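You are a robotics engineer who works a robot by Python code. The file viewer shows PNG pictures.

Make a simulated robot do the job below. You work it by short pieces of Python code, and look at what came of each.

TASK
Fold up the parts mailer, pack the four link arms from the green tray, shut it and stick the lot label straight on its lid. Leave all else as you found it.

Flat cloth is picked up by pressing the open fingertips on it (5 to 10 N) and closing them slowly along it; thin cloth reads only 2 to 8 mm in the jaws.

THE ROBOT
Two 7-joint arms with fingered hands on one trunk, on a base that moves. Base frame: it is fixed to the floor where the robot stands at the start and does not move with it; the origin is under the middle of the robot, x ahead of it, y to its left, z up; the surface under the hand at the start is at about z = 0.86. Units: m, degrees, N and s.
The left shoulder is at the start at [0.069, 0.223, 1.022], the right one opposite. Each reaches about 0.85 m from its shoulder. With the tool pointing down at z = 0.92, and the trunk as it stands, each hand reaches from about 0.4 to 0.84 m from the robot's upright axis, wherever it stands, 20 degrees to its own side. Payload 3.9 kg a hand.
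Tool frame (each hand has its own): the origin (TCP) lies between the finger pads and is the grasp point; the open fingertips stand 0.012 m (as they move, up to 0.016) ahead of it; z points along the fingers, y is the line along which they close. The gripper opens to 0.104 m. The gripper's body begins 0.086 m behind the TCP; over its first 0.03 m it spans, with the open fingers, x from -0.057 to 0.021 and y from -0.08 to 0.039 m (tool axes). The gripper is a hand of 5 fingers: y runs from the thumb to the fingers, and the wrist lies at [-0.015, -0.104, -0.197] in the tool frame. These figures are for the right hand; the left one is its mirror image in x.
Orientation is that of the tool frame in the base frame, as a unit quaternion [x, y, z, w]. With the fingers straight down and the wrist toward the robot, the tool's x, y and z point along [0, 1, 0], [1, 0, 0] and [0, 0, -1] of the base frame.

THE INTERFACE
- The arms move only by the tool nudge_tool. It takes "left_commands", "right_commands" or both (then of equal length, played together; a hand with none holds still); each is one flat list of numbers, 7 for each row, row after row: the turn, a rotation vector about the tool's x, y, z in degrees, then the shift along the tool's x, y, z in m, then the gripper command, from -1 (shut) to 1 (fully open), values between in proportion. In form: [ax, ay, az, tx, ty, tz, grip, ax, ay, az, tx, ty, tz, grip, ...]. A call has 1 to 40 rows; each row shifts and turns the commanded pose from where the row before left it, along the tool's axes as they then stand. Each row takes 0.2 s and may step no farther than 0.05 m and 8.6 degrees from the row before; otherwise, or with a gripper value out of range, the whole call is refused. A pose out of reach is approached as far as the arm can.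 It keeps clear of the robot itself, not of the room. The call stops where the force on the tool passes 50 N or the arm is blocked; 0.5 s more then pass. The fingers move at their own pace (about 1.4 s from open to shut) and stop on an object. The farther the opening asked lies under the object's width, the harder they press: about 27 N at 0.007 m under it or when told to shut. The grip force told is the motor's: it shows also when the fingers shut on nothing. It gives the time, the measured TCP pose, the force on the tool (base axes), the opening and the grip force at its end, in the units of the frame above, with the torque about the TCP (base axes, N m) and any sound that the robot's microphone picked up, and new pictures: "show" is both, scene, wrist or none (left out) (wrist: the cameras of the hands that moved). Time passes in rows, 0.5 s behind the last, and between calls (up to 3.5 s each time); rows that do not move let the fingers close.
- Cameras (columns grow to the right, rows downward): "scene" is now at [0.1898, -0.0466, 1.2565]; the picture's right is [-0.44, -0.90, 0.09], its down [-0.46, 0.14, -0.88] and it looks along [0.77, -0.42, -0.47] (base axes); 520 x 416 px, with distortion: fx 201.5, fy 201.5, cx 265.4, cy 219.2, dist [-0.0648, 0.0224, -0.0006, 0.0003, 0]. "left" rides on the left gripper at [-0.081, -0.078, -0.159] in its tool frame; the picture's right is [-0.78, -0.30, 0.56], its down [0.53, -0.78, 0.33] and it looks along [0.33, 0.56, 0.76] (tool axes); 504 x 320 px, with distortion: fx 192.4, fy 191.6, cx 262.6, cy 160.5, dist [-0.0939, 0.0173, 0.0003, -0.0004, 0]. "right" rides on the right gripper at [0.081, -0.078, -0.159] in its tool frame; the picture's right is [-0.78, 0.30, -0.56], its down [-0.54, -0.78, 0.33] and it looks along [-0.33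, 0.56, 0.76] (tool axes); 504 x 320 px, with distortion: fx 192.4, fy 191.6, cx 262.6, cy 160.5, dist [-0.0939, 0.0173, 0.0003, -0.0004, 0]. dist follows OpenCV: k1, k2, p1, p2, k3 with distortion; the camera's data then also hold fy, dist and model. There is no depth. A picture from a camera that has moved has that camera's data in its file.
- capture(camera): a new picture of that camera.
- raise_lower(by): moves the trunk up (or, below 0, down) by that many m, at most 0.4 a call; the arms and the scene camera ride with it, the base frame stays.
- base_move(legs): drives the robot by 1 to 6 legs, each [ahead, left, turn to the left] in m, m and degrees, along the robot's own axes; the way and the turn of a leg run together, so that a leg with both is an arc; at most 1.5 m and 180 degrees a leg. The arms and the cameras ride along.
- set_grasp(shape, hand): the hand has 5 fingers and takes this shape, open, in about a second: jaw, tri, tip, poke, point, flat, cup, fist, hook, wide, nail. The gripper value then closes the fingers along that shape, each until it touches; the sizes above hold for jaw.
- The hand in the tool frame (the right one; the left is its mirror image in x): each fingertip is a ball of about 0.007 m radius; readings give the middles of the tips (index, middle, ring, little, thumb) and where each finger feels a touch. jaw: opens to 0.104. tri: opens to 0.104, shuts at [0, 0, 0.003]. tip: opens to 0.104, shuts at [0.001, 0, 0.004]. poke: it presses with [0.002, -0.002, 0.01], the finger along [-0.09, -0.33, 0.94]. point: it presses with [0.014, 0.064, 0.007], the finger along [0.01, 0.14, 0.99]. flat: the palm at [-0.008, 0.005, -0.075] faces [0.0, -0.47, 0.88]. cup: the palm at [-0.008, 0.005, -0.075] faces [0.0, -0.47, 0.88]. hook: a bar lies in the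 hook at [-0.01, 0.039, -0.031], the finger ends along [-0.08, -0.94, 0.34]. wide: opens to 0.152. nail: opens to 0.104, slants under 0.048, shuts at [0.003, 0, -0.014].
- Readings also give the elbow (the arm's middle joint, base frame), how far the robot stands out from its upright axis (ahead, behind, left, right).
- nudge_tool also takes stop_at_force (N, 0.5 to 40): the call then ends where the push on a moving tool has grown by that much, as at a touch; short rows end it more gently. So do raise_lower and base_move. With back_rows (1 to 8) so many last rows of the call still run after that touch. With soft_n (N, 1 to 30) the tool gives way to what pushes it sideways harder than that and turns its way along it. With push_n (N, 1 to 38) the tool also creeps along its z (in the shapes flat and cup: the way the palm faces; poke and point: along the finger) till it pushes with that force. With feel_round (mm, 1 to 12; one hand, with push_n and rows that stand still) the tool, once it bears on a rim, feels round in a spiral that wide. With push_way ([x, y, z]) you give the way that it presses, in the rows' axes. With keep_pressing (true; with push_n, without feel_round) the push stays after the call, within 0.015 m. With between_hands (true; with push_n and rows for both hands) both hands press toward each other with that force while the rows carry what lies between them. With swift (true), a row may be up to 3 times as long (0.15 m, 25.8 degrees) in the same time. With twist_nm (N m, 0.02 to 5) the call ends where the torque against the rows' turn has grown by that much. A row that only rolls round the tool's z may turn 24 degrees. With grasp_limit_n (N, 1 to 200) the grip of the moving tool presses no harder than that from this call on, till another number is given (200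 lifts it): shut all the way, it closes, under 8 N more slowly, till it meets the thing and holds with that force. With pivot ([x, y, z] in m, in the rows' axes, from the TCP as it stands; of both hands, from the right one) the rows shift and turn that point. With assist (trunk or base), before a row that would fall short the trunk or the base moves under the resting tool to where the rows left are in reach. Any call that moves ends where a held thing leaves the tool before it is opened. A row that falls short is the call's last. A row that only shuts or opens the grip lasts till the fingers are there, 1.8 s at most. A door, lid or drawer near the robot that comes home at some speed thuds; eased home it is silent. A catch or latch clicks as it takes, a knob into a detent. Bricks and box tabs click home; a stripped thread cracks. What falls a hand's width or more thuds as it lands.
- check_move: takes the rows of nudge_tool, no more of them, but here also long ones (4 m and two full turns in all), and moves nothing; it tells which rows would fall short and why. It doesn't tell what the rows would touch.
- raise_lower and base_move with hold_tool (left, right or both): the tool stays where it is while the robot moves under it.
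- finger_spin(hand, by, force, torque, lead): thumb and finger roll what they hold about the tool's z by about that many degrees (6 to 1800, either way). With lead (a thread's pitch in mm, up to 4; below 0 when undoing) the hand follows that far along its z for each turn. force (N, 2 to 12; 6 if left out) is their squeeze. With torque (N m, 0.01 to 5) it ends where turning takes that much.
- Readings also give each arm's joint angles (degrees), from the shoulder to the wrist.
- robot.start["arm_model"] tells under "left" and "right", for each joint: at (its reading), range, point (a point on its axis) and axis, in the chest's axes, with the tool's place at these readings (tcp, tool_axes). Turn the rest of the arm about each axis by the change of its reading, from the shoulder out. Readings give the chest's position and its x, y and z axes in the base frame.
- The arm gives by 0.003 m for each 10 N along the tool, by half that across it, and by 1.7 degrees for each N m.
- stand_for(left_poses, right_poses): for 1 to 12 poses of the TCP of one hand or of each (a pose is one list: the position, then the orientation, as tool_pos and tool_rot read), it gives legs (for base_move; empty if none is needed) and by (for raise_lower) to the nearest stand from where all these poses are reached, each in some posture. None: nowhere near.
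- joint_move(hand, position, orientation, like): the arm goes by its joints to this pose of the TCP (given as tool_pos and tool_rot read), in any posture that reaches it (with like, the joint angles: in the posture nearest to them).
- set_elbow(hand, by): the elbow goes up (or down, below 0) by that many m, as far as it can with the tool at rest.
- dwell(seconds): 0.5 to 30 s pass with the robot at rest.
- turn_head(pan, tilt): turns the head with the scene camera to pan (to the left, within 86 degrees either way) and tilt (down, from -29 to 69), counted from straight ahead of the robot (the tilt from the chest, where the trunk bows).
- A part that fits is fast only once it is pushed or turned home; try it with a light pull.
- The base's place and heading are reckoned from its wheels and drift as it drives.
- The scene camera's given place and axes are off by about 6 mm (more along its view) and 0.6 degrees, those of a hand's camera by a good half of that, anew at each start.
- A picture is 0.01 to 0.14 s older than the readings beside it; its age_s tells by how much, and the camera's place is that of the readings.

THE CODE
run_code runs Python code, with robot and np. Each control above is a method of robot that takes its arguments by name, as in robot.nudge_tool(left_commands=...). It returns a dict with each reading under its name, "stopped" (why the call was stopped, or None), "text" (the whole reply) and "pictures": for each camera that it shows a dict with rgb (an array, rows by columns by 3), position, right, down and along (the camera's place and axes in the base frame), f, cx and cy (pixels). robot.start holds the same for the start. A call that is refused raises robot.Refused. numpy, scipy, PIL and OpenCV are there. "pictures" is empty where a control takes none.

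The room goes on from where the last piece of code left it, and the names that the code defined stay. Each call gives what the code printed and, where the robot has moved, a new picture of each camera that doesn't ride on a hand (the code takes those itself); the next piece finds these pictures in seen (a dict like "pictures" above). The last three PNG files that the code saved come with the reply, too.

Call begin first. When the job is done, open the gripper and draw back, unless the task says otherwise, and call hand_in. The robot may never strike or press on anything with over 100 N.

Request:
begin()

```text
The code runs in /workdir/runs/start0.
clock: 0.0
left_tool_pos: [0.501, -0.0571, 1.1022]
left_tool_rot: [0.707, 0.707, 0.0, -0.001]
left_contact_force: [-0.2, -1.1, 0.2]
left_torque: [0.01, 0.03, -0.01]
left_gripper_width: 0.1037
left_finger_force: 0.1
left_shape: jaw
left_fingertips: [[-0.0057, 0.0579, 0.0025], [0.0099, 0.0598, 0.004], [0.0275, 0.0597, 0.0005], [0.0427, 0.0576, -0.0192], [0.0004, -0.0586, 0.0016]]
left_joint angles: [120.4, 1.4, -59.3, 81.5, 64.9, -115.2, 69.4]
left_elbow: [0.3754, 0.2117, 1.1373]
right_tool_pos: [0.3559, -0.3573, 1.1012]
right_tool_rot: [0.706, 0.708, 0.001, 0.0]
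right_contact_force: [0.6, 0.7, 0.1]
right_torque: [-0.02, 0.01, 0.01]
right_gripper_width: 0.1034
right_finger_force: 0.1
right_shape: jaw
right_fingertips: [[0.0059, 0.0585, 0.0027], [-0.0106, 0.0596, 0.0038], [-0.0289, 0.0591, 0.0], [-0.0428, 0.0568, -0.0188], [-0.0007, -0.0586, 0.0017]]
right_joint angles: [41.1, 122.1, 10.1, 117.4, 119.0, -76.7, 29.0]
right_elbow: [-0.0001, -0.5, 1.1867]
trunk travel left (down, up): [-0.15, 0.241]
robot x, y, heading: [-0.0005, -0.0005, 0.1]
stands out: [0.577, 0.432, 0.287, 0.581]
chest position: [0.0306, -0.0024, 1.0291]
chest axes: [[0.9784, 0.0004, -0.2069], [0.0, 1.0, 0.002], [0.2069, -0.0019, 0.9784]]
head pan, tilt: [-26.5, 17.5]
at 0 s; pictures: scene
```

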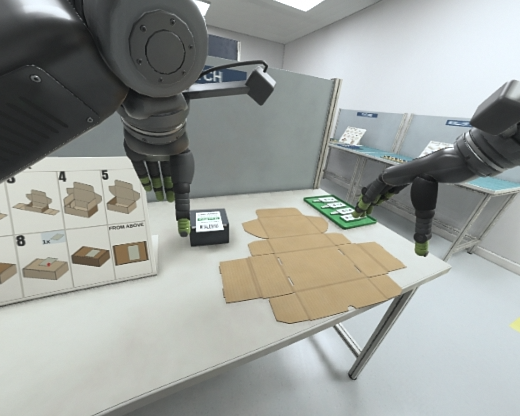

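```python
import numpy as np, cv2, json
from PIL import Image
print(robot.start.keys())
for k,v in robot.start.items():
    if k not in ('pictures','text'): print(k, v)
print({k:(v if k!='rgb' else v.shape) for k,v in robot.start['pictures']['scene'].items()})
def save(p,name,scale=2,crop=None):
    im=Image.fromarray(np.asarray(p['rgb']).astype(np.uint8))
    if crop: im=im.crop(crop)
    im=im.resize((int(im.width*scale),int(im.height*scale)),Image.LANCZOS)
    im.save(name)
r=robot.capture(camera='left'); print(r.keys()); pl=r['pictures']['left']
pr=robot.capture(camera='right')['pictures']['right']
ps=robot.capture(camera='scene')['pictures']['scene']
save(pl,'l.png');save(pr,'r.png');save(ps,'s.png',2.5)
```

```text
dict_keys(['stopped', 'text', 'clock', 'left_tool_pos', 'left_tool_rot', 'left_contact_force', 'left_torque', 'left_gripper_width', 'left_finger_force', 'left_shape', 'left_fingertips', 'left_joint angles', 'left_elbow', 'right_tool_pos', 'right_tool_rot', 'right_contact_force', 'right_torque', 'right_gripper_width', 'right_finger_force', 'right_shape', 'right_fingertips', 'right_joint angles', 'right_elbow', 'trunk travel left (down, up)', 'robot x, y, heading', 'stands out', 'chest position', 'chest axes', 'head pan, tilt', 'pictures', 'arm_model'])
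stopped None
clock 0.0
left_tool_pos [0.501, -0.0571, 1.1022]
left_tool_rot [0.707, 0.707, 0.0, -0.001]
left_contact_force [-0.2, -1.1, 0.2]
left_torque [0.01, 0.03, -0.01]
left_gripper_width 0.1037
left_finger_force 0.1
left_shape jaw
left_fingertips [[-0.0057, 0.0579, 0.0025], [0.0099, 0.0598, 0.004], [0.0275, 0.0597, 0.0005], [0.0427, 0.0576, -0.0192], [0.0004, -0.0586, 0.0016]]
left_joint angles [120.4, 1.4, -59.3, 81.5, 64.9, -115.2, 69.4]
left_elbow [0.3754, 0.2117, 1.1373]
right_tool_pos [0.3559, -0.3573, 1.1012]
right_tool_rot [0.706, 0.708, 0.001, 0.0]
right_contact_force [0.6, 0.7, 0.1]
right_torque [-0.02, 0.01, 0.01]
right_gripper_width 0.1034
right_finger_force 0.1
right_shape jaw
right_fingertips [[0.0059, 0.0585, 0.0027], [-0.0106, 0.0596, 0.0038], [-0.0289, 0.0591, 0.0], [-0.0428, 0.0568, -0.0188], [-0.0007, -0.0586, 0.0017]]
right_joint angles [41.1, 122.1, 10.1, 117.4, 119.0, -76.7, 29.0]
right_elbow [-0.0001, -0.5, 1.1867]
trunk travel left (down, up) [-0.15, 0.241]
robot x, y, heading [-0.0005, -0.0005, 0.1]
stands out [0.577, 0.432, 0.287, 0.581]
chest position [0.0306, -0.0024, 1.0291]
chest axes [[0.9784, 0.0004, -0.2069], [0.0, 1.0, 0.002], [0.2069, -0.0019, 0.9784]]
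head pan, tilt [-26.5, 17.5]
arm_model {'left': {'at': [120.39, 1.42, -59.26, 81.54, 64.92, -115.2, 69.39], 'range': [[-66.0, 170.0], [-23.0, 147.0], [-147.0, 147.0], [2.0, 144.0], [-164.0, 164.0], [-115.0, 115.0], [-172.0, 172.0]], 'point': [[0.0388, 0.1556, 0.0001], [0.0388, 0.2251, 0.0], [0.1235, 0.2276, 0.0498], [0.3163, 0.2162, 0.1751], [0.3232, 0.1375, 0.2343], [0.3003, -0.0363, 0.3418], [0.3417, -0.0365, 0.3056]], 'axis': [[-0.0004, -1.0, 0.0019], [-0.5069, 0.0019, 0.862], [-0.8617, -0.0254, -0.5067], [0.4464, -0.5125, -0.7335], [0.1118, 0.8452, -0.5226], [-0.6149, -0.3543, -0.7045], [-0.7539, 0.002, 0.657]], 'slides': [False, False, False, False, False, False, False], 'tcp': [0.4432, -0.0519, 0.1704], 'tool_axes': [[-0.0001, 1.0, -0.0032], [0.9784, 0.0007, 0.2067], [0.2067, -0.0031, -0.9784]]}, 'right': {'at': [41.09, 122.06, 10.07, 117.36, 119.04, -76.69, 28.97], 'range': [[-66.0, 170.0], [-23.0, 147.0], [-147.0, 147.0], [2.0, 144.0], [-164.0, 164.0], [-115.0, 115.0], [-172.0, 172.0]], 'point': [[0.0387, -0.1515, 0.0007], [0.0386, -0.221, 0.0009], [0.0043, -0.3042, 0.0403], [-0.0631, -0.4965, 0.1475], [0.0075, -0.4649, 0.2091], [0.1582, -0.3677, 0.3098], [0.1997, -0.3678, 0.2737]], 'axis': [[-0.0004, -1.0, 0.0019], [-0.7529, -0.001, -0.6581], [-0.3497, -0.8465, 0.4014], [-0.6805, 0.524, 0.5122], [0.7326, 0.4726, 0.4899], [0.3176, -0.8739, 0.3681], [0.7546, -0.0022, -0.6562]], 'slides': [False, False, False, False, False, False, False], 'tcp': [0.3013, -0.3533, 0.1385], 'tool_axes': [[0.0003, 1.0, -0.003], [0.9782, 0.0003, 0.2077], [0.2077, -0.003, -0.9782]]}}
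{'position': array([ 0.1898, -0.0466,  1.2565]), 'right': array([-0.4362, -0.8953,  0.0904]), 'down': array([-0.4611,  0.1361, -0.8769]), 'along': array([ 0.7727, -0.4242, -0.4722]), 'f': 201.5, 'cx': 265.4, 'cy': 219.2, 'fy': 201.5, 'dist': array([-0.0648,  0.0224, -0.0006,  0.0003,  0.    ]), 'model': 'radial', 'age_s': 0.034, 'rgb': (416, 520, 3)}
dict_keys(['stopped', 'text', 'taken', 'pictures'])
at 0 s; pictures: l.png, r.png, s.png
```

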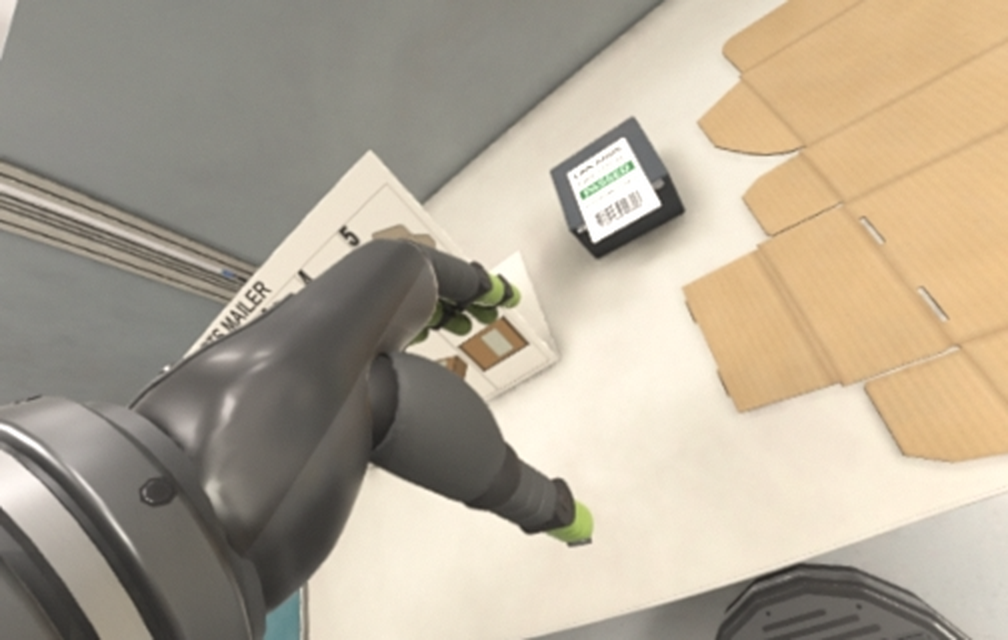

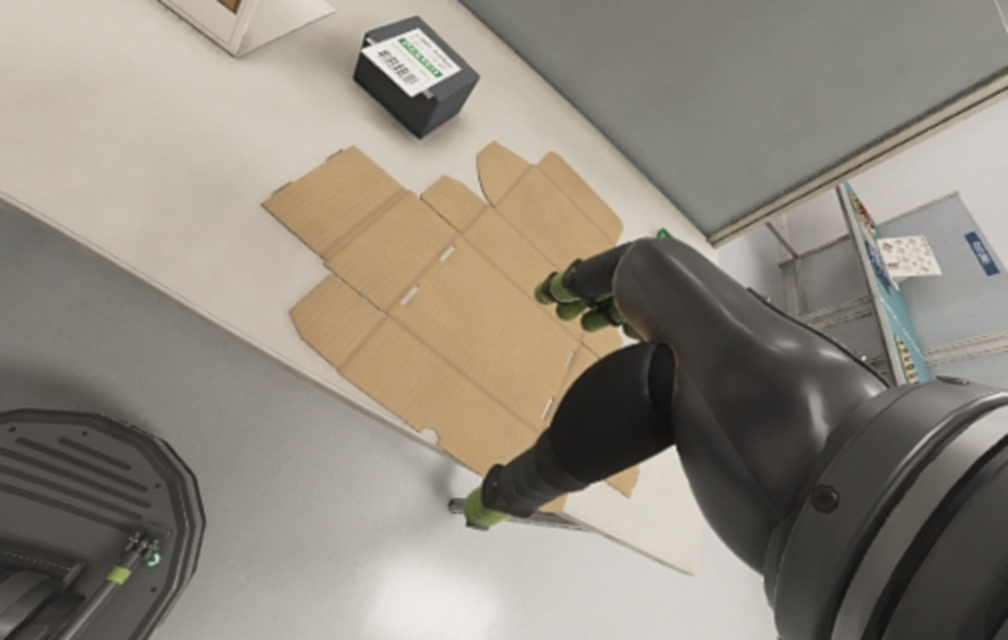

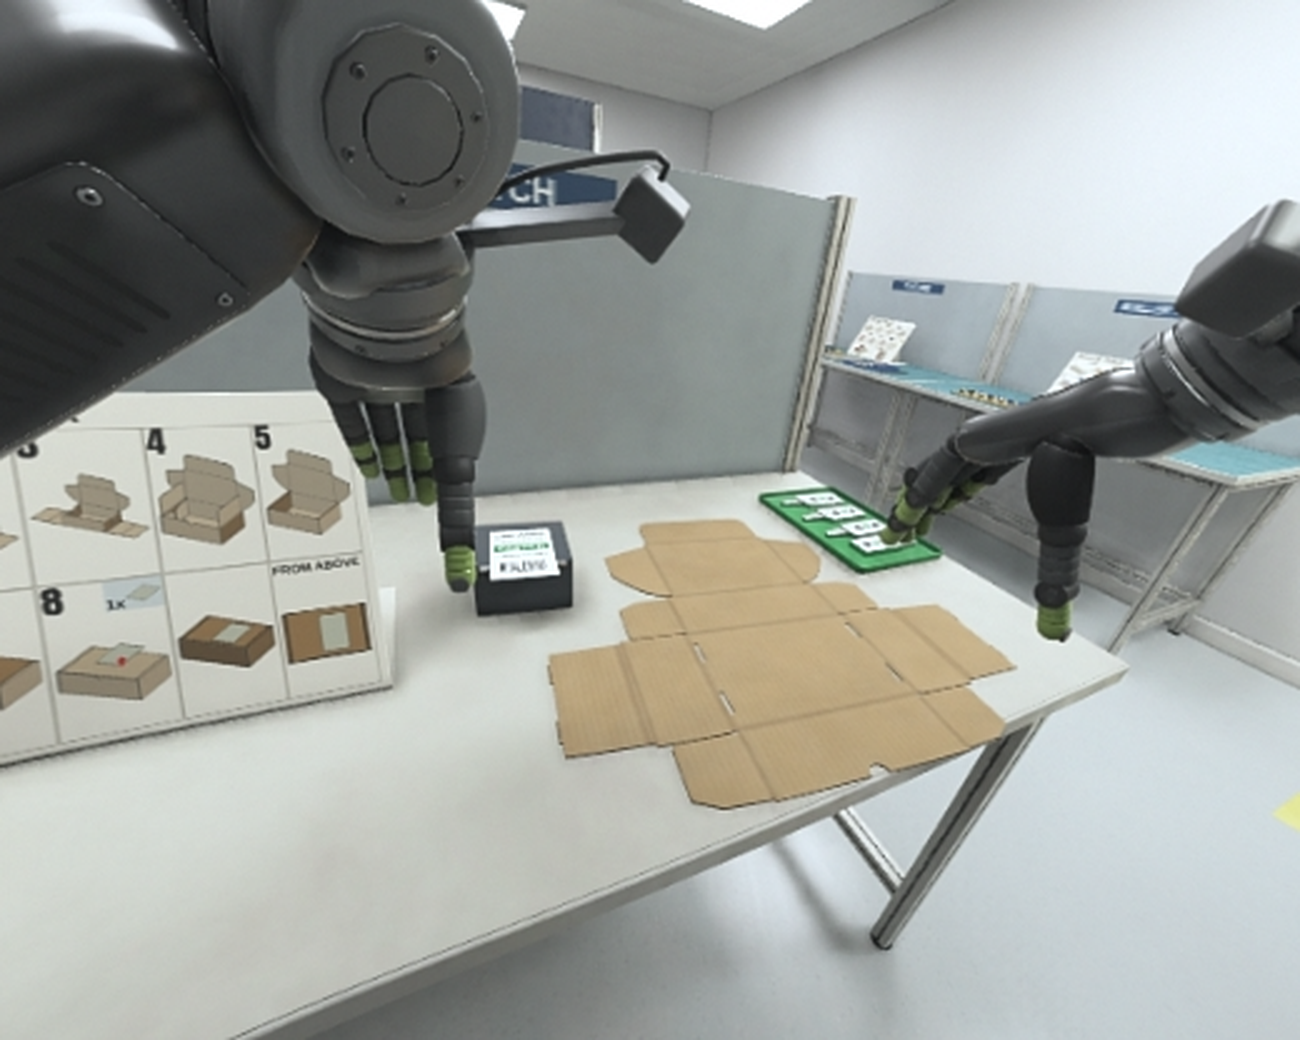

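```python
from scipy.spatial.transform import Rotation as Rot
r=robot.turn_head(pan=5,tilt=20)
ps=r['pictures']['scene']; save(ps,'s.png',2.5)
print(r['text'])
```

```text
clock: 1.4
left_tool_pos: [0.5011, -0.0572, 1.1019]
left_tool_rot: [0.707, 0.707, 0.0, -0.001]
left_contact_force: [0.2, 0.1, -0.4]
left_torque: [-0.01, 0.02, 0.02]
left_gripper_width: 0.1037
left_finger_force: 0.1
left_shape: jaw
left_fingertips: [[-0.0057, 0.0579, 0.0025], [0.0099, 0.0598, 0.004], [0.0275, 0.0597, 0.0005], [0.0427, 0.0576, -0.0192], [0.0004, -0.0586, 0.0016]]
left_joint angles: [120.4, 1.4, -59.3, 81.5, 64.9, -115.2, 69.3]
left_elbow: [0.3754, 0.2117, 1.1373]
right_tool_pos: [0.3559, -0.3575, 1.1015]
right_tool_rot: [0.706, 0.708, 0.001, -0.001]
right_contact_force: [0.2, -0.9, -0.6]
right_torque: [-0.02, -0.01, 0.04]
right_gripper_width: 0.1034
right_finger_force: 0.1
right_shape: jaw
right_fingertips: [[0.0059, 0.0585, 0.0027], [-0.0106, 0.0596, 0.0038], [-0.0289, 0.0591, 0.0], [-0.0428, 0.0568, -0.0188], [-0.0007, -0.0586, 0.0017]]
right_joint angles: [41.0, 122.1, 10.1, 117.2, 119.1, -76.8, 28.9]
right_elbow: [-0.0001, -0.5, 1.1867]
trunk travel left (down, up): [-0.15, 0.241]
robot x, y, heading: [-0.0005, -0.0005, 0.1]
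stands out: [0.577, 0.432, 0.287, 0.581]
chest position: [0.0306, -0.0023, 1.0291]
chest axes: [[0.9784, 0.0004, -0.2069], [0.0, 1.0, 0.002], [0.2069, -0.0019, 0.9784]]
head pan, tilt: [5.1, 20.1]
at 1 s; pictures: scene, s.png
```

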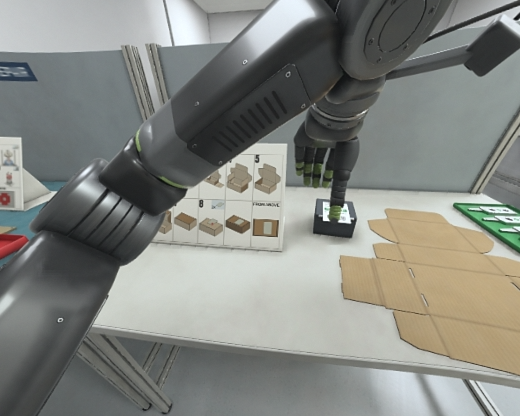

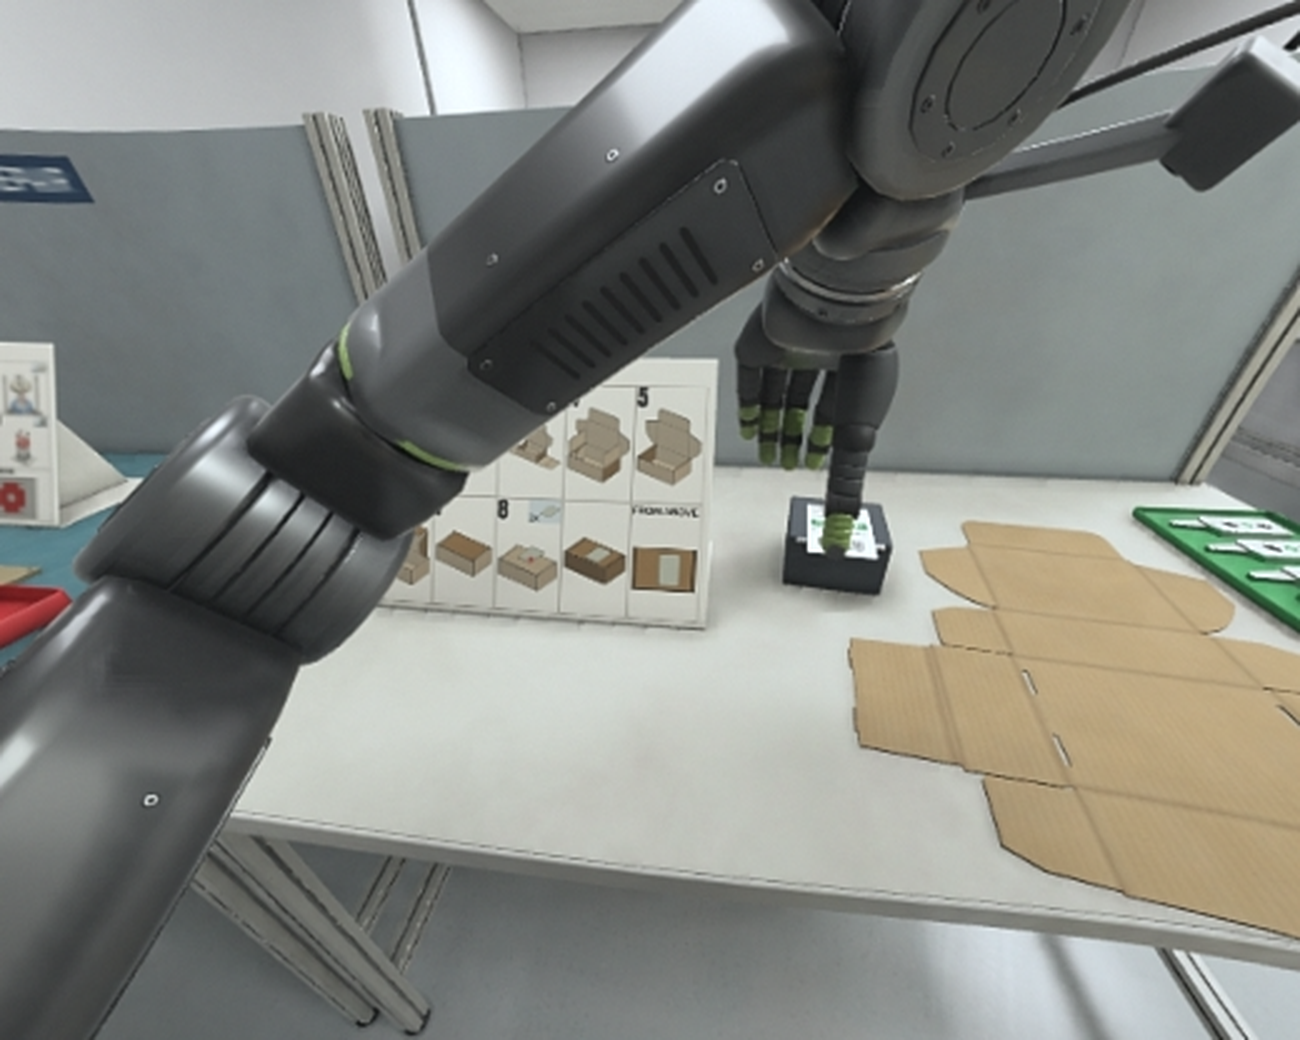

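```python
helpers = r'''
import numpy as np, cv2
from PIL import Image, ImageDraw
from scipy.spatial.transform import Rotation as Rot, Slerp
np.set_printoptions(precision=4,suppress=True,linewidth=160)
def K_of(p): return np.array([[p['f'],0,p['cx']],[0,p.get('fy',p['f']),p['cy']],[0,0,1.]])
def Rc_of(p):
    R=np.stack([p['right'],p['down'],p['along']],1).astype(float)
    U,_,Vt=np.linalg.svd(R); return U@Vt
def undist(p,uv):
    uv=np.asarray(uv,float).reshape(-1,1,2)
    return cv2.undistortPointsIter(uv,K_of(p),np.asarray(p['dist'],float),None,None,(cv2.TERM_CRITERIA_COUNT|cv2.TERM_CRITERIA_EPS,100,1e-9)).reshape(-1,2)
def ray(p,uv):
    n=undist(p,uv); d=np.c_[n,np.ones(len(n))]@Rc_of(p).T
    return d/np.linalg.norm(d,axis=1,keepdims=True)
def onz(p,uv,z):
    d=ray(p,uv); o=np.asarray(p['position'],float)
    t=(z-o[2])/d[:,2]; return o+d*t[:,None]
def onplane(p,uv,p0,n):
    d=ray(p,uv); o=np.asarray(p['position'],float); n=np.asarray(n,float)
    t=((np.asarray(p0)-o)@n)/(d@n); return o+d*t[:,None]
def proj(p,X):
    X=np.asarray(X,float).reshape(-1,3); c=(X-np.asarray(p['position']))@Rc_of(p)
    z=np.maximum(c[:,2],1e-6); x=c[:,0]/z; y=c[:,1]/z; k1,k2,p1,p2,k3=p['dist']; r2=x*x+y*y
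    f=1+k1*r2+k2*r2*r2+k3*r2**3
    xd=x*f+2*p1*x*y+p2*(r2+2*x*x); yd=y*f+p1*(r2+2*y*y)+2*p2*x*y
    uv=np.c_[p['f']*xd+p['cx'],p.get('fy',p['f'])*yd+p['cy']]
    uv[(c[:,2]<=0.005)|(r2>6)]=-1e4
    return uv
def triang(ps,uvs):
    A=np.zeros((3,3));b=np.zeros(3);L=[]
    for p,uv in zip(ps,uvs):
        d=ray(p,[uv])[0];o=np.asarray(p['position'],float);M=np.eye(3)-np.outer(d,d);A+=M;b+=M@o;L.append((M,o))
    X=np.linalg.solve(A,b); return X,[float(np.linalg.norm(M@(X-o))) for M,o in L]
def save(p,name,scale=2,crop=None,pts=None,lines=None):
    im=Image.fromarray(np.asarray(p['rgb']).astype(np.uint8)); ox=oy=0
    if crop: im=im.crop(crop); ox,oy=crop[:2]
    im=im.resize((int(im.width*scale),int(im.height*scale)),Image.BICUBIC)
    d=ImageDraw.Draw(im)
    def T(uv): return ((uv[0]-ox+.5)*scale,(uv[1]-oy+.5)*scale)
    if pts is not None:
        for i,uv in enumerate(proj(p,pts)):
            x,y=T(uv); d.ellipse([x-3,y-3,x+3,y+3],outline=(255,0,0)); d.text((x+4,y-4),str(i),fill=(255,0,0))
    if lines is not None:
        for a,b in lines:
            uv=proj(p,np.linspace(a,b,12))
            if (uv>-5000).all(): d.line([T(u) for u in uv],fill=(255,0,0),width=1)
    im.save(name); return im
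def rect(p,o,u,v,w,h,res=0.0005):
    """image of the plane o+a*u+b*v; a right, b down"""
    a,b=np.meshgrid(np.arange(int(w/res))*res,np.arange(int(h/res))*res)
    X=np.asarray(o)+a[...,None]*np.asarray(u)+b[...,None]*np.asarray(v)
    uv=proj(p,X.reshape(-1,3)).reshape(a.shape+(2,)).astype(np.float32)
    return cv2.remap(np.asarray(p['rgb']).astype(np.uint8),uv[...,0],uv[...,1],cv2.INTER_CUBIC)
def ortho(p,z,x0,x1,y0,y1,name=None,res=0.0005,grid=0.05):
    """top view: up=+x, left=+y"""
    im=Image.fromarray(rect(p,[x1,y1,z],[0,-1,0],[-1,0,0],y1-y0,x1-x0,res)); d=ImageDraw.Draw(im,'RGBA')
    if grid:
        for x in np.arange(np.ceil(x0/grid)*grid,x1,grid):
            v=(x1-x)/res; d.line([(0,v),(im.width,v)],fill=(0,0,255,60)); d.text((2,v),'%.3f'%x,fill=(0,0,255,255))
        for y in np.arange(np.ceil(y0/grid)*grid,y1,grid):
            u=(y1-y)/res; d.line([(u,0),(u,im.height)],fill=(0,0,255,60)); d.text((u+2,2),'%.3f'%y,fill=(0,0,255,255))
    if name: im.save(name)
    return im
'''
open('helpers.py','w').write(helpers); exec(helpers)
print(onz(ps,np.array([[705,627],[385,605],[783,585],[880,593],[250,815],[1290,950]])/2.5,0.86))
p0=robot.start['pictures']['scene']
ortho(p0,0.86,0.2,1.0,-0.9,0.1,'o.png',res=0.001)
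ortho(pr,0.86,0.2,1.0,-0.9,0.1,'o2.png',res=0.001)
ortho(pl,0.86,0.2,1.0,-0.9,0.1,'o3.png',res=0.001)
```

```text
[[ 0.65    0.0045  0.86  ]
 [ 0.6641  0.4132  0.86  ]
 [ 0.7388 -0.0956  0.86  ]
 [ 0.7279 -0.2173  0.86  ]
 [ 0.3877  0.3731  0.86  ]
 [ 0.3599 -0.3723  0.86  ]]
at 1 s; pictures: o.png, o2.png, o3.png
```

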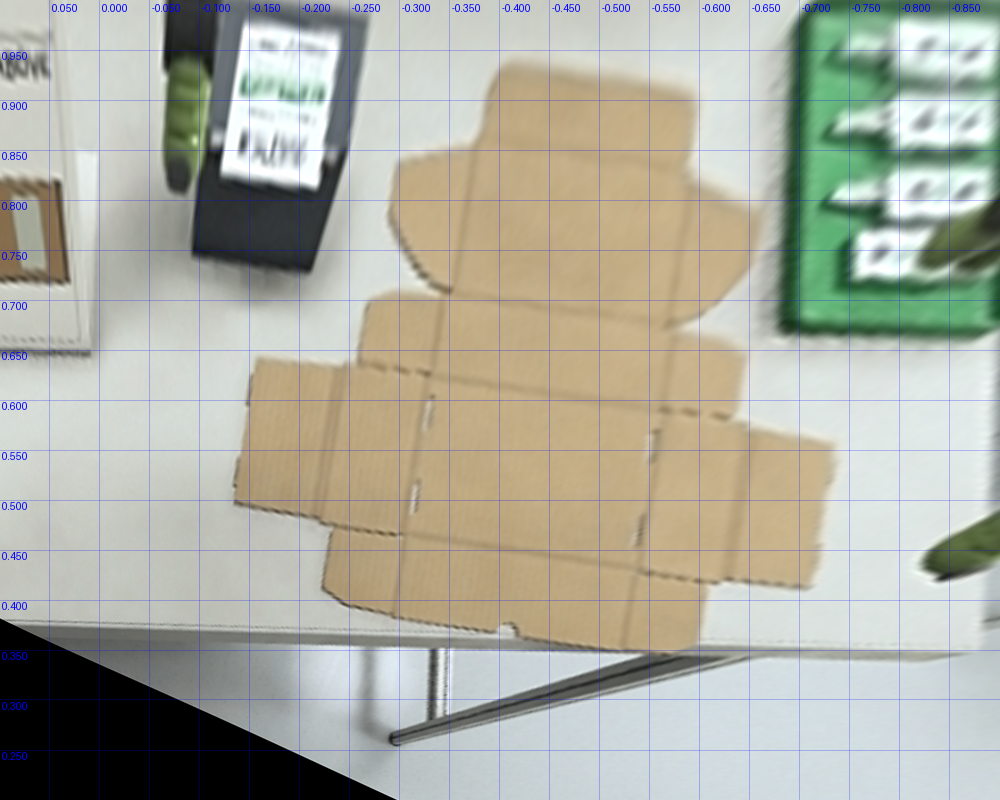

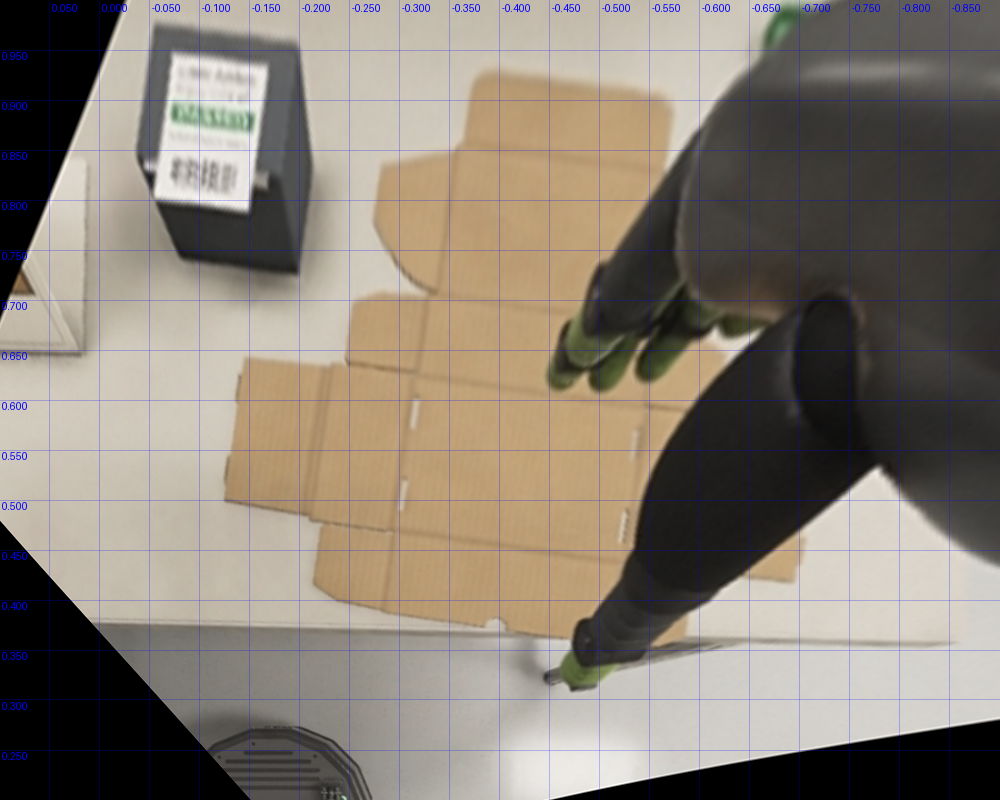

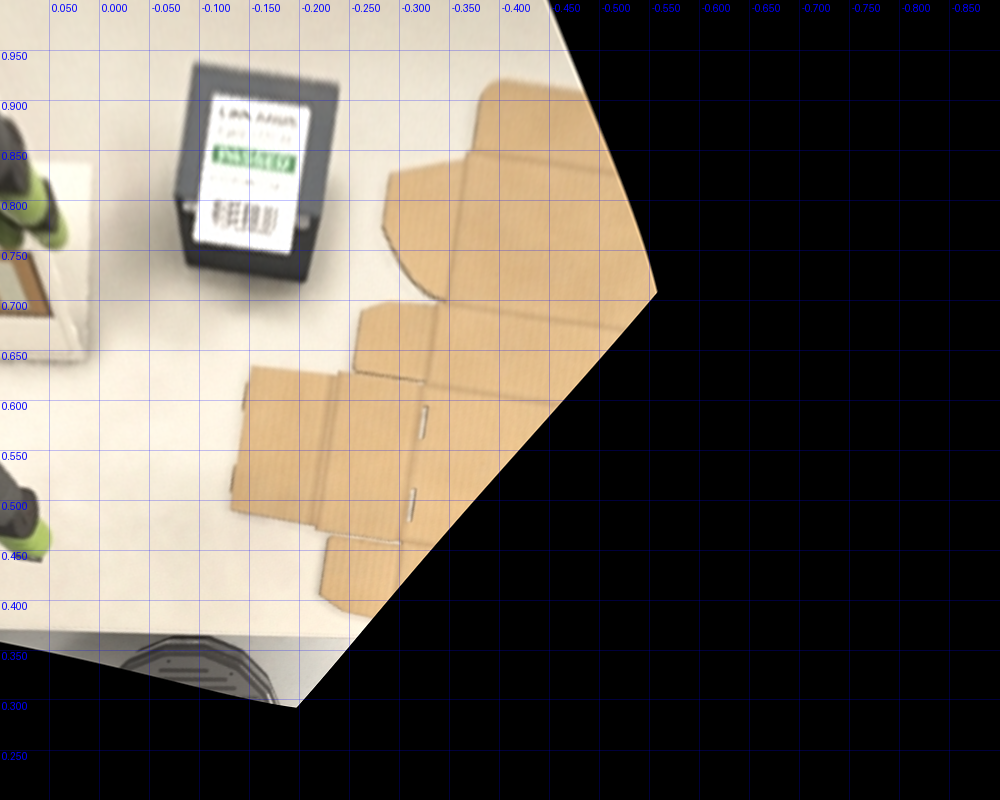

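```python
h2 = r'''
S={}   # last readings
G={'left':1.0,'right':1.0}
def upd(r):
    for k,v in r.items():
        if k not in ('pictures','text'): S[k]=v
    return r
def pose(h): return np.array(S[h+'_tool_pos'],float),Rot.from_quat(S[h+'_tool_rot'])
def mkR(z,y):
    z=np.array(z,float);z/=np.linalg.norm(z);y=np.array(y,float);y-=z*(y@z);y/=np.linalg.norm(y)
    return Rot.from_matrix(np.stack([np.cross(y,z),y,z],1))
def Rz(a): return Rot.from_euler('z',a,degrees=True)
def Rax(ax,a):
    ax=np.array(ax,float); return Rot.from_rotvec(ax/np.linalg.norm(ax)*np.radians(a))
DOWN=mkR([0,0,-1],[1,0,0])
def nsteps(p0,R0,p1,R1,ds,da):
    return max(1,int(np.ceil(np.linalg.norm(p1-p0)/ds-1e-9)),int(np.ceil(np.degrees((R0.inv()*R1).magnitude())/da-1e-9)))
def interp(p0,R0,p1,R1,n):
    rv=(R0.inv()*R1).as_rotvec()
    return [(p0+(p1-p0)*(i/n),R0*Rot.from_rotvec(rv*i/n)) for i in range(1,n+1)]
def torows(p0,R0,seq):
    rows=[]
    for p,R,g in seq:
        rows+=list(np.degrees((R0.inv()*R).as_rotvec()))+list(R0.inv().apply(p-p0))+[float(g)]
        p0,R0=p,R
    return [float(x) for x in rows]
def brief(r,hands=('left','right')):
    s='t=%.1f stopped=%s'%(r['clock'],r['stopped'])
    for h in hands:
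        s+='\n %s p=%s F=%s w=%.4f gf=%.1f q=%s'%(h[0],np.array(r[h+'_tool_pos']),np.array(r[h+'_contact_force']),r[h+'_gripper_width'],r[h+'_finger_force'],np.array(r[h+'_joint angles']))
    known=('clock','left_tool','right_tool','left_contact_force','right_contact_force','left_torque','right_torque','left_gripper','right_gripper','left_finger_force','right_finger_force','left_fingertips','right_fingertips','left_shape','right_shape','left_joint','right_joint','left_elbow','right_elbow','trunk travel','robot x','stands out','chest','head pan')
    for l in r['text'].split('\n'):
        if l.strip() and not l.startswith(known): s+='\n  | '+l[:300]
    print(s)
'''
open('h2.py','w').write(h2); exec(h2)
upd(r)
CAM={'left':(np.array([-0.081,-0.078,-0.159]),np.array([0.33,0.56,0.76])),'right':(np.array([0.081,-0.078,-0.159]),np.array([-0.33,0.56,0.76]))}
p,R=pose('left')
R1=mkR([0.6,-0.3,-0.6],[0.6,0,0.8])
p1=np.array([0.50,0.17,0.98])
print('cam',p1+R1.apply(CAM['left'][0]),R1.apply(CAM['left'][1]))
seq=[(a,b,1) for a,b in interp(p,R,p1,R1,nsteps(p,R,p1,R1,0.04,8))]
c=robot.check_move(left_commands=torows(p,R,seq)); print(c)
```

```text
cam [0.318  0.1502 1.0464] [ 0.9847  0.0323 -0.1715]
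{'stopped': None, 'text': 'every row is in reach\nleft fingertips at the last pose, as now bent (base frame): [[0.54, 0.163, 1.023], [0.545, 0.178, 1.02], [0.548, 0.196, 1.02], [0.537, 0.216, 1.027], [0.459, 0.174, 0.938]]', 'every row is in reach': '', 'left fingertips at the last pose, as now bent (base frame)': [[0.54, 0.163, 1.023], [0.545, 0.178, 1.02], [0.548, 0.196, 1.02], [0.537, 0.216, 1.027], [0.459, 0.174, 0.938]], 'pictures': {}}
at 1 s; pictures: scene
```

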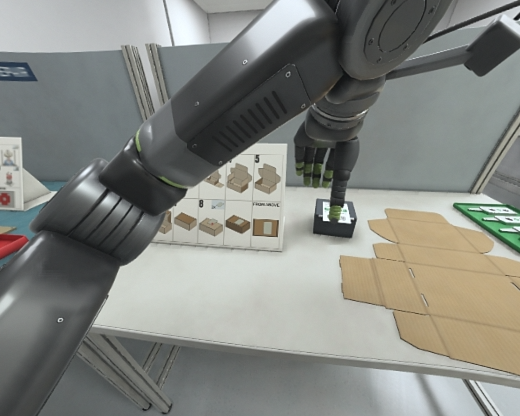

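```python
h3 = r'''
CMD={}
def sync(h=None):
    for k in ([h] if h else ['left','right']): CMD[k]=pose(k)
def expand(h,wps,ds,da,start=None):
    p,R=start or CMD[h]; g=G[h]; seq=[]
    for w in wps:
        p1=p if w[0] is None else np.array(w[0],float); R1=R if (len(w)<2 or w[1] is None) else w[1]
        if len(w)>2 and w[2] is not None: g=w[2]
        n=nsteps(p,R,p1,R1,ds,da)
        if len(w)>3: n=max(n,w[3])
        seq+=[(a,b,g) for a,b in interp(p,R,p1,R1,n)]; p,R=p1,R1
    return seq
def go(L=None,R=None,ds=0.03,da=7,check=False,quiet=False,**kw):
    seqs={}
    for h,w in (('left',L),('right',R)):
        if w is not None:
            if isinstance(w,tuple): w=[w]
            seqs[h]=expand(h,w,ds,da)
    n=max(len(s) for s in seqs.values())
    for h,s in seqs.items(): s+= [s[-1]]*(n-len(s))
    if check:
        out={}
        for h,s in seqs.items():
            if len(s)>40: s=[s[int(round(i))] for i in np.linspace(0,len(s)-1,40)]
            out[h+'_commands']=torows(*CMD[h],s)
        c=robot.check_move(**out); print('CHECK:',' / '.join(l for l in c['text'].split('\n') if 'fingertips' not in l)); return c
    for i in range(0,n,40):
        args={h+'_commands':torows(*CMD[h],s[i:i+40]) for h,s in seqs.items()}
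        r=upd(robot.nudge_tool(**args,**kw))
        for h,s in seqs.items():
            last=s[i:i+40][-1]; G[h]=last[2]
            p,Rm=pose(h); e=np.linalg.norm(p-last[0]); ea=np.degrees((Rm.inv()*last[1]).magnitude())
            if not quiet or e>0.004: print(' %s err %s %.1fdeg'%(h[0],p-last[0],ea))
            sync(h)
        if r['stopped']: break
    if not quiet or r['stopped']: brief(r,list(seqs))
    return r
def cap(c): return robot.capture(camera=c)['pictures'][c]
def gw(w): return float(np.clip(2*w/0.104-1,-1,1))
'''
open('h3.py','w').write(h3); exec(h3); sync()
R1=Rz(0)*mkR([0.6,-0.3,-0.6],[0.6,0,0.8])
go(L=[([0.50,0.12,1.08],None),([0.52,0.30,1.0],R1)],check=True)
r=go(L=[([0.50,0.12,1.08],None),([0.52,0.30,1.0],R1)])
pl=cap('left'); save(pl,'l.png',3)
ps=cap('scene'); save(ps,'s.png',5,crop=(100,120,320,280))
```

```text
CHECK: every row is in reach
 l err [-0.0006  0.0021  0.0008] 0.1deg
t=4.6 stopped=None
 l p=[0.5194 0.3021 1.0008] F=[-0.6 -0.4 -0.2] w=0.1036 gf=0.0 q=[100.5  93.9 -80.7 130.6  35.  -22.7  71.8]
  | left joints allow a turn about the tool's z of: [10.0, -120.0]
at 5 s; pictures: scene, l.png, s.png
```

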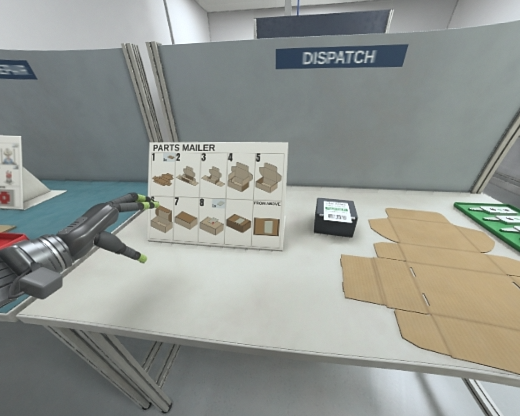

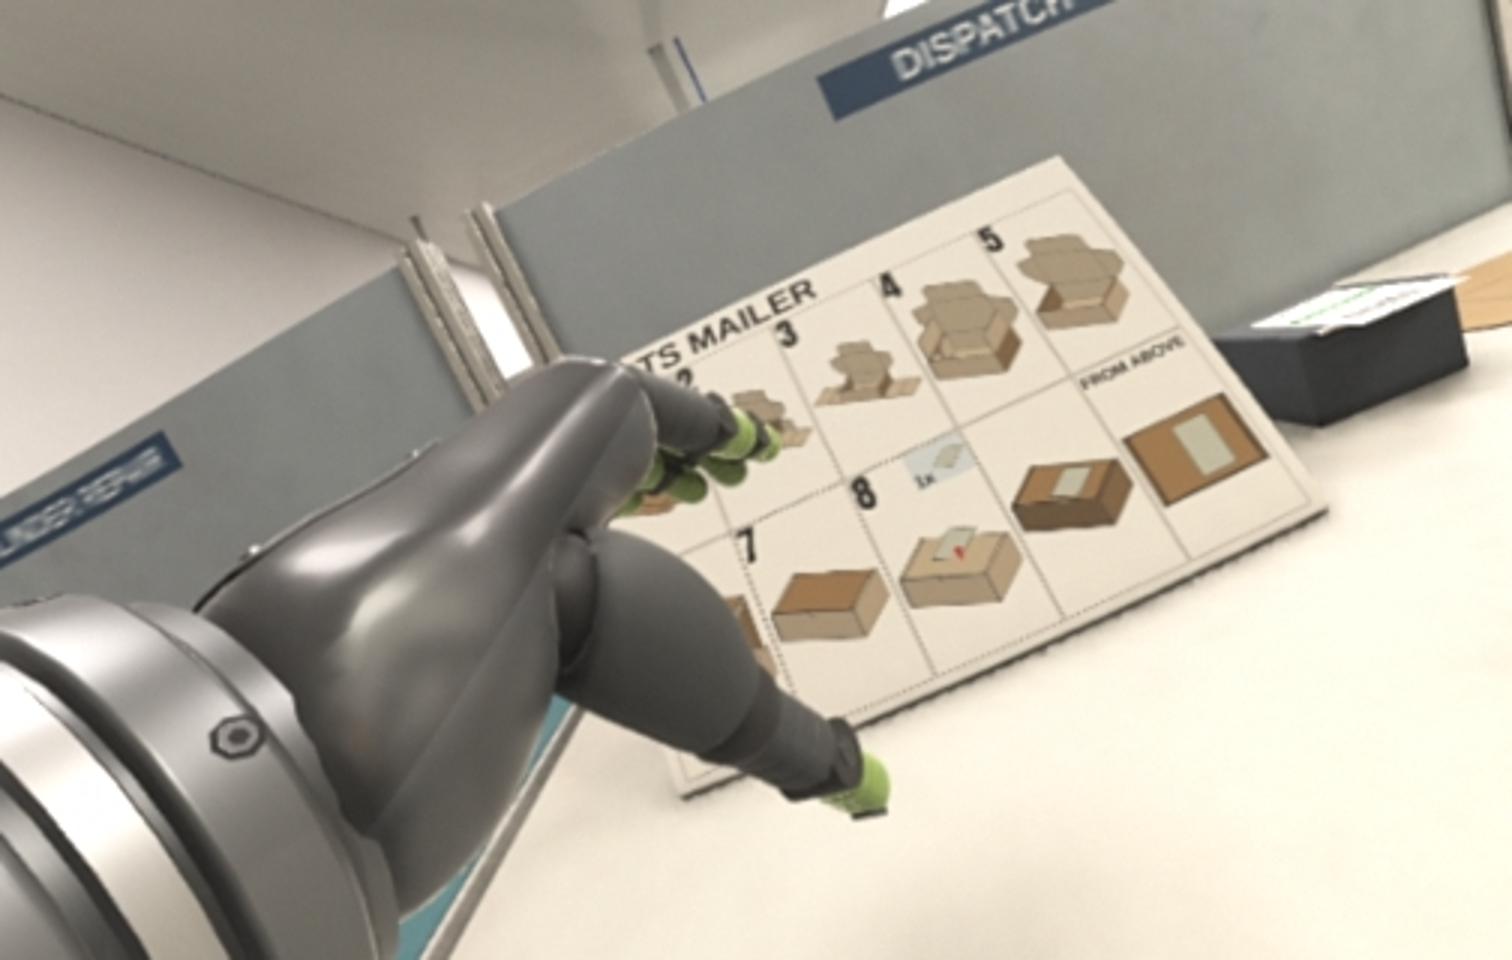

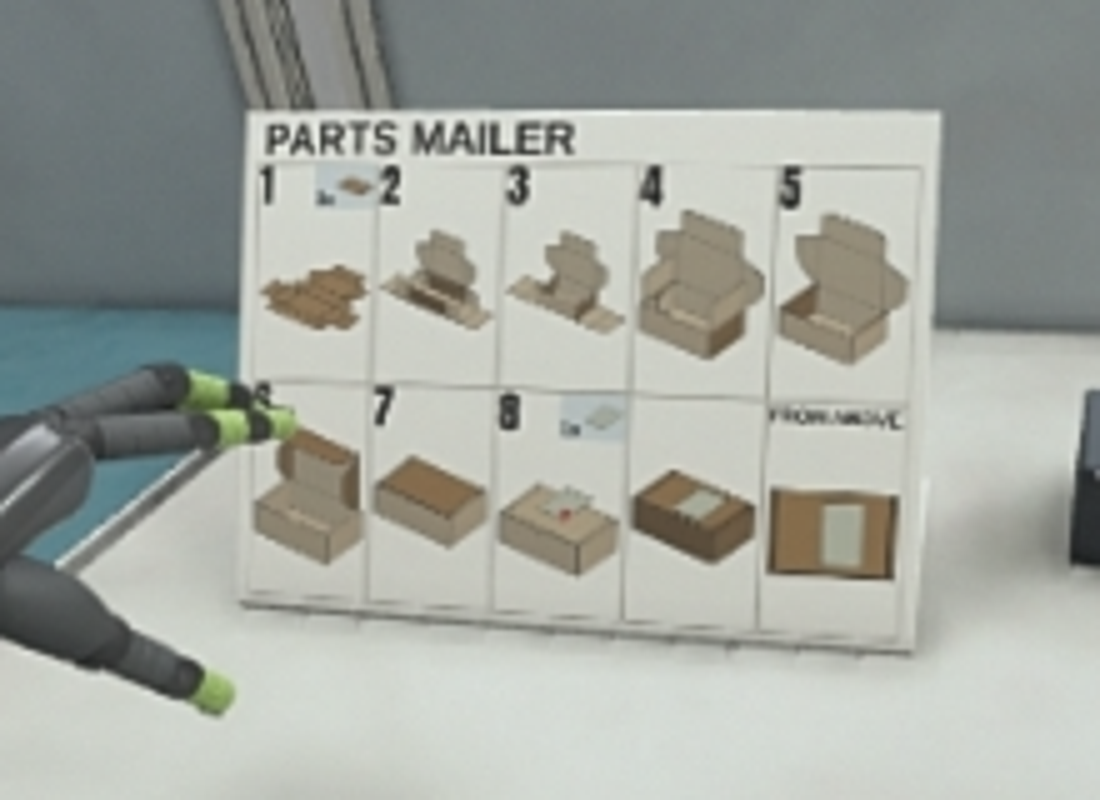

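```python
# card corners by triangulation
for a,b in [((940,113),(1058,157)),((915,652),(1328,510)),((240,605),(683,797))]:
    print(triang([ps,pl],[(a[0]/5+100-.5,a[1]/5+120-.5),(b[0]/3-.5,b[1]/3-.5)]))
R1=mkR([0.45,0.1,-0.75],[0.8,0.3,0.5])
print(R1.apply(CAM['left'][0]),R1.apply(CAM['left'][1]))
go(L=[([0.60,0.22,0.92],R1)],check=True)
```

```text
(array([ 0.7901, -0.0004,  1.1318]), [0.0015584376409433387, 0.001558437640943578])
(array([0.6405, 0.0047, 0.8618]), [0.004887719407736194, 0.004887719407736003])
(array([0.6818, 0.4535, 0.8431]), [0.0021297552954750525, 0.0021297552954748934])
[-0.1181 -0.1182  0.1   ] [ 0.732   0.5674 -0.3772]
CHECK: every row is in reach
at 5 s; pictures: scene
```

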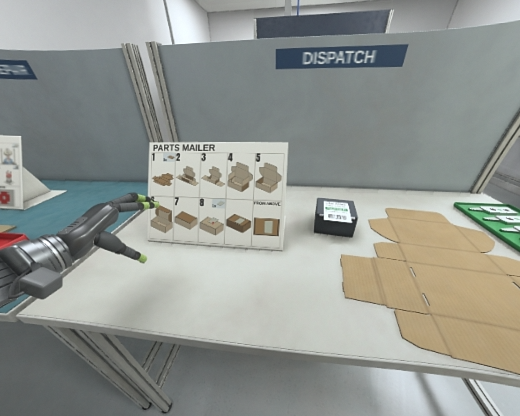

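```python
R1=mkR([0.6,-0.3,-0.6],[0.6,0,0.8])
r=go(L=[([0.61,0.20,0.97],R1)]); pa=cap('left')
r=go(L=[([0.62,0.40,1.01],R1)]); pb=cap('left')
o=np.array([0.79,0.0,1.132]); b=np.array([0.648,0.004,0.86]); u=np.array([-0.015,-0.43,0]);u/=np.linalg.norm(u)
v=b-o; v-=u*(u@v); v/=np.linalg.norm(v)
ia=rect(pa,o-u*0.27,u,v,0.29,0.33,0.0003); ib=rect(pb,o-u*0.46,u,v,0.40,0.33,0.0003)
Image.fromarray(ia).save('a.png');Image.fromarray(ib).save('b.png')
```

```text
l err [ 0.002   0.0004 -0.0003] 0.1deg
t=6.1 stopped=None
 l p=[0.612  0.2004 0.9697] F=[ 0.2 -0.1  0. ] w=0.1036 gf=0.0 q=[ 94.4  67.  -80.  121.   13.8 -37.7  87.5]
  | left joints allow a turn about the tool's z of: [330.0, -120.0]
 l err [-0.0056 -0.0013  0.0033] 0.5deg
t=8.1 stopped=None
 l p=[0.6144 0.3987 1.0133] F=[-0.5  0.5 -0.1] w=0.1036 gf=0.0 q=[111.4  84.4 -93.  100.5  94.6 -12.1   9.3]
  | left joints allow a turn about the tool's z of: [0.0, 0.0]
at 8 s; pictures: scene, a.png, b.png
```

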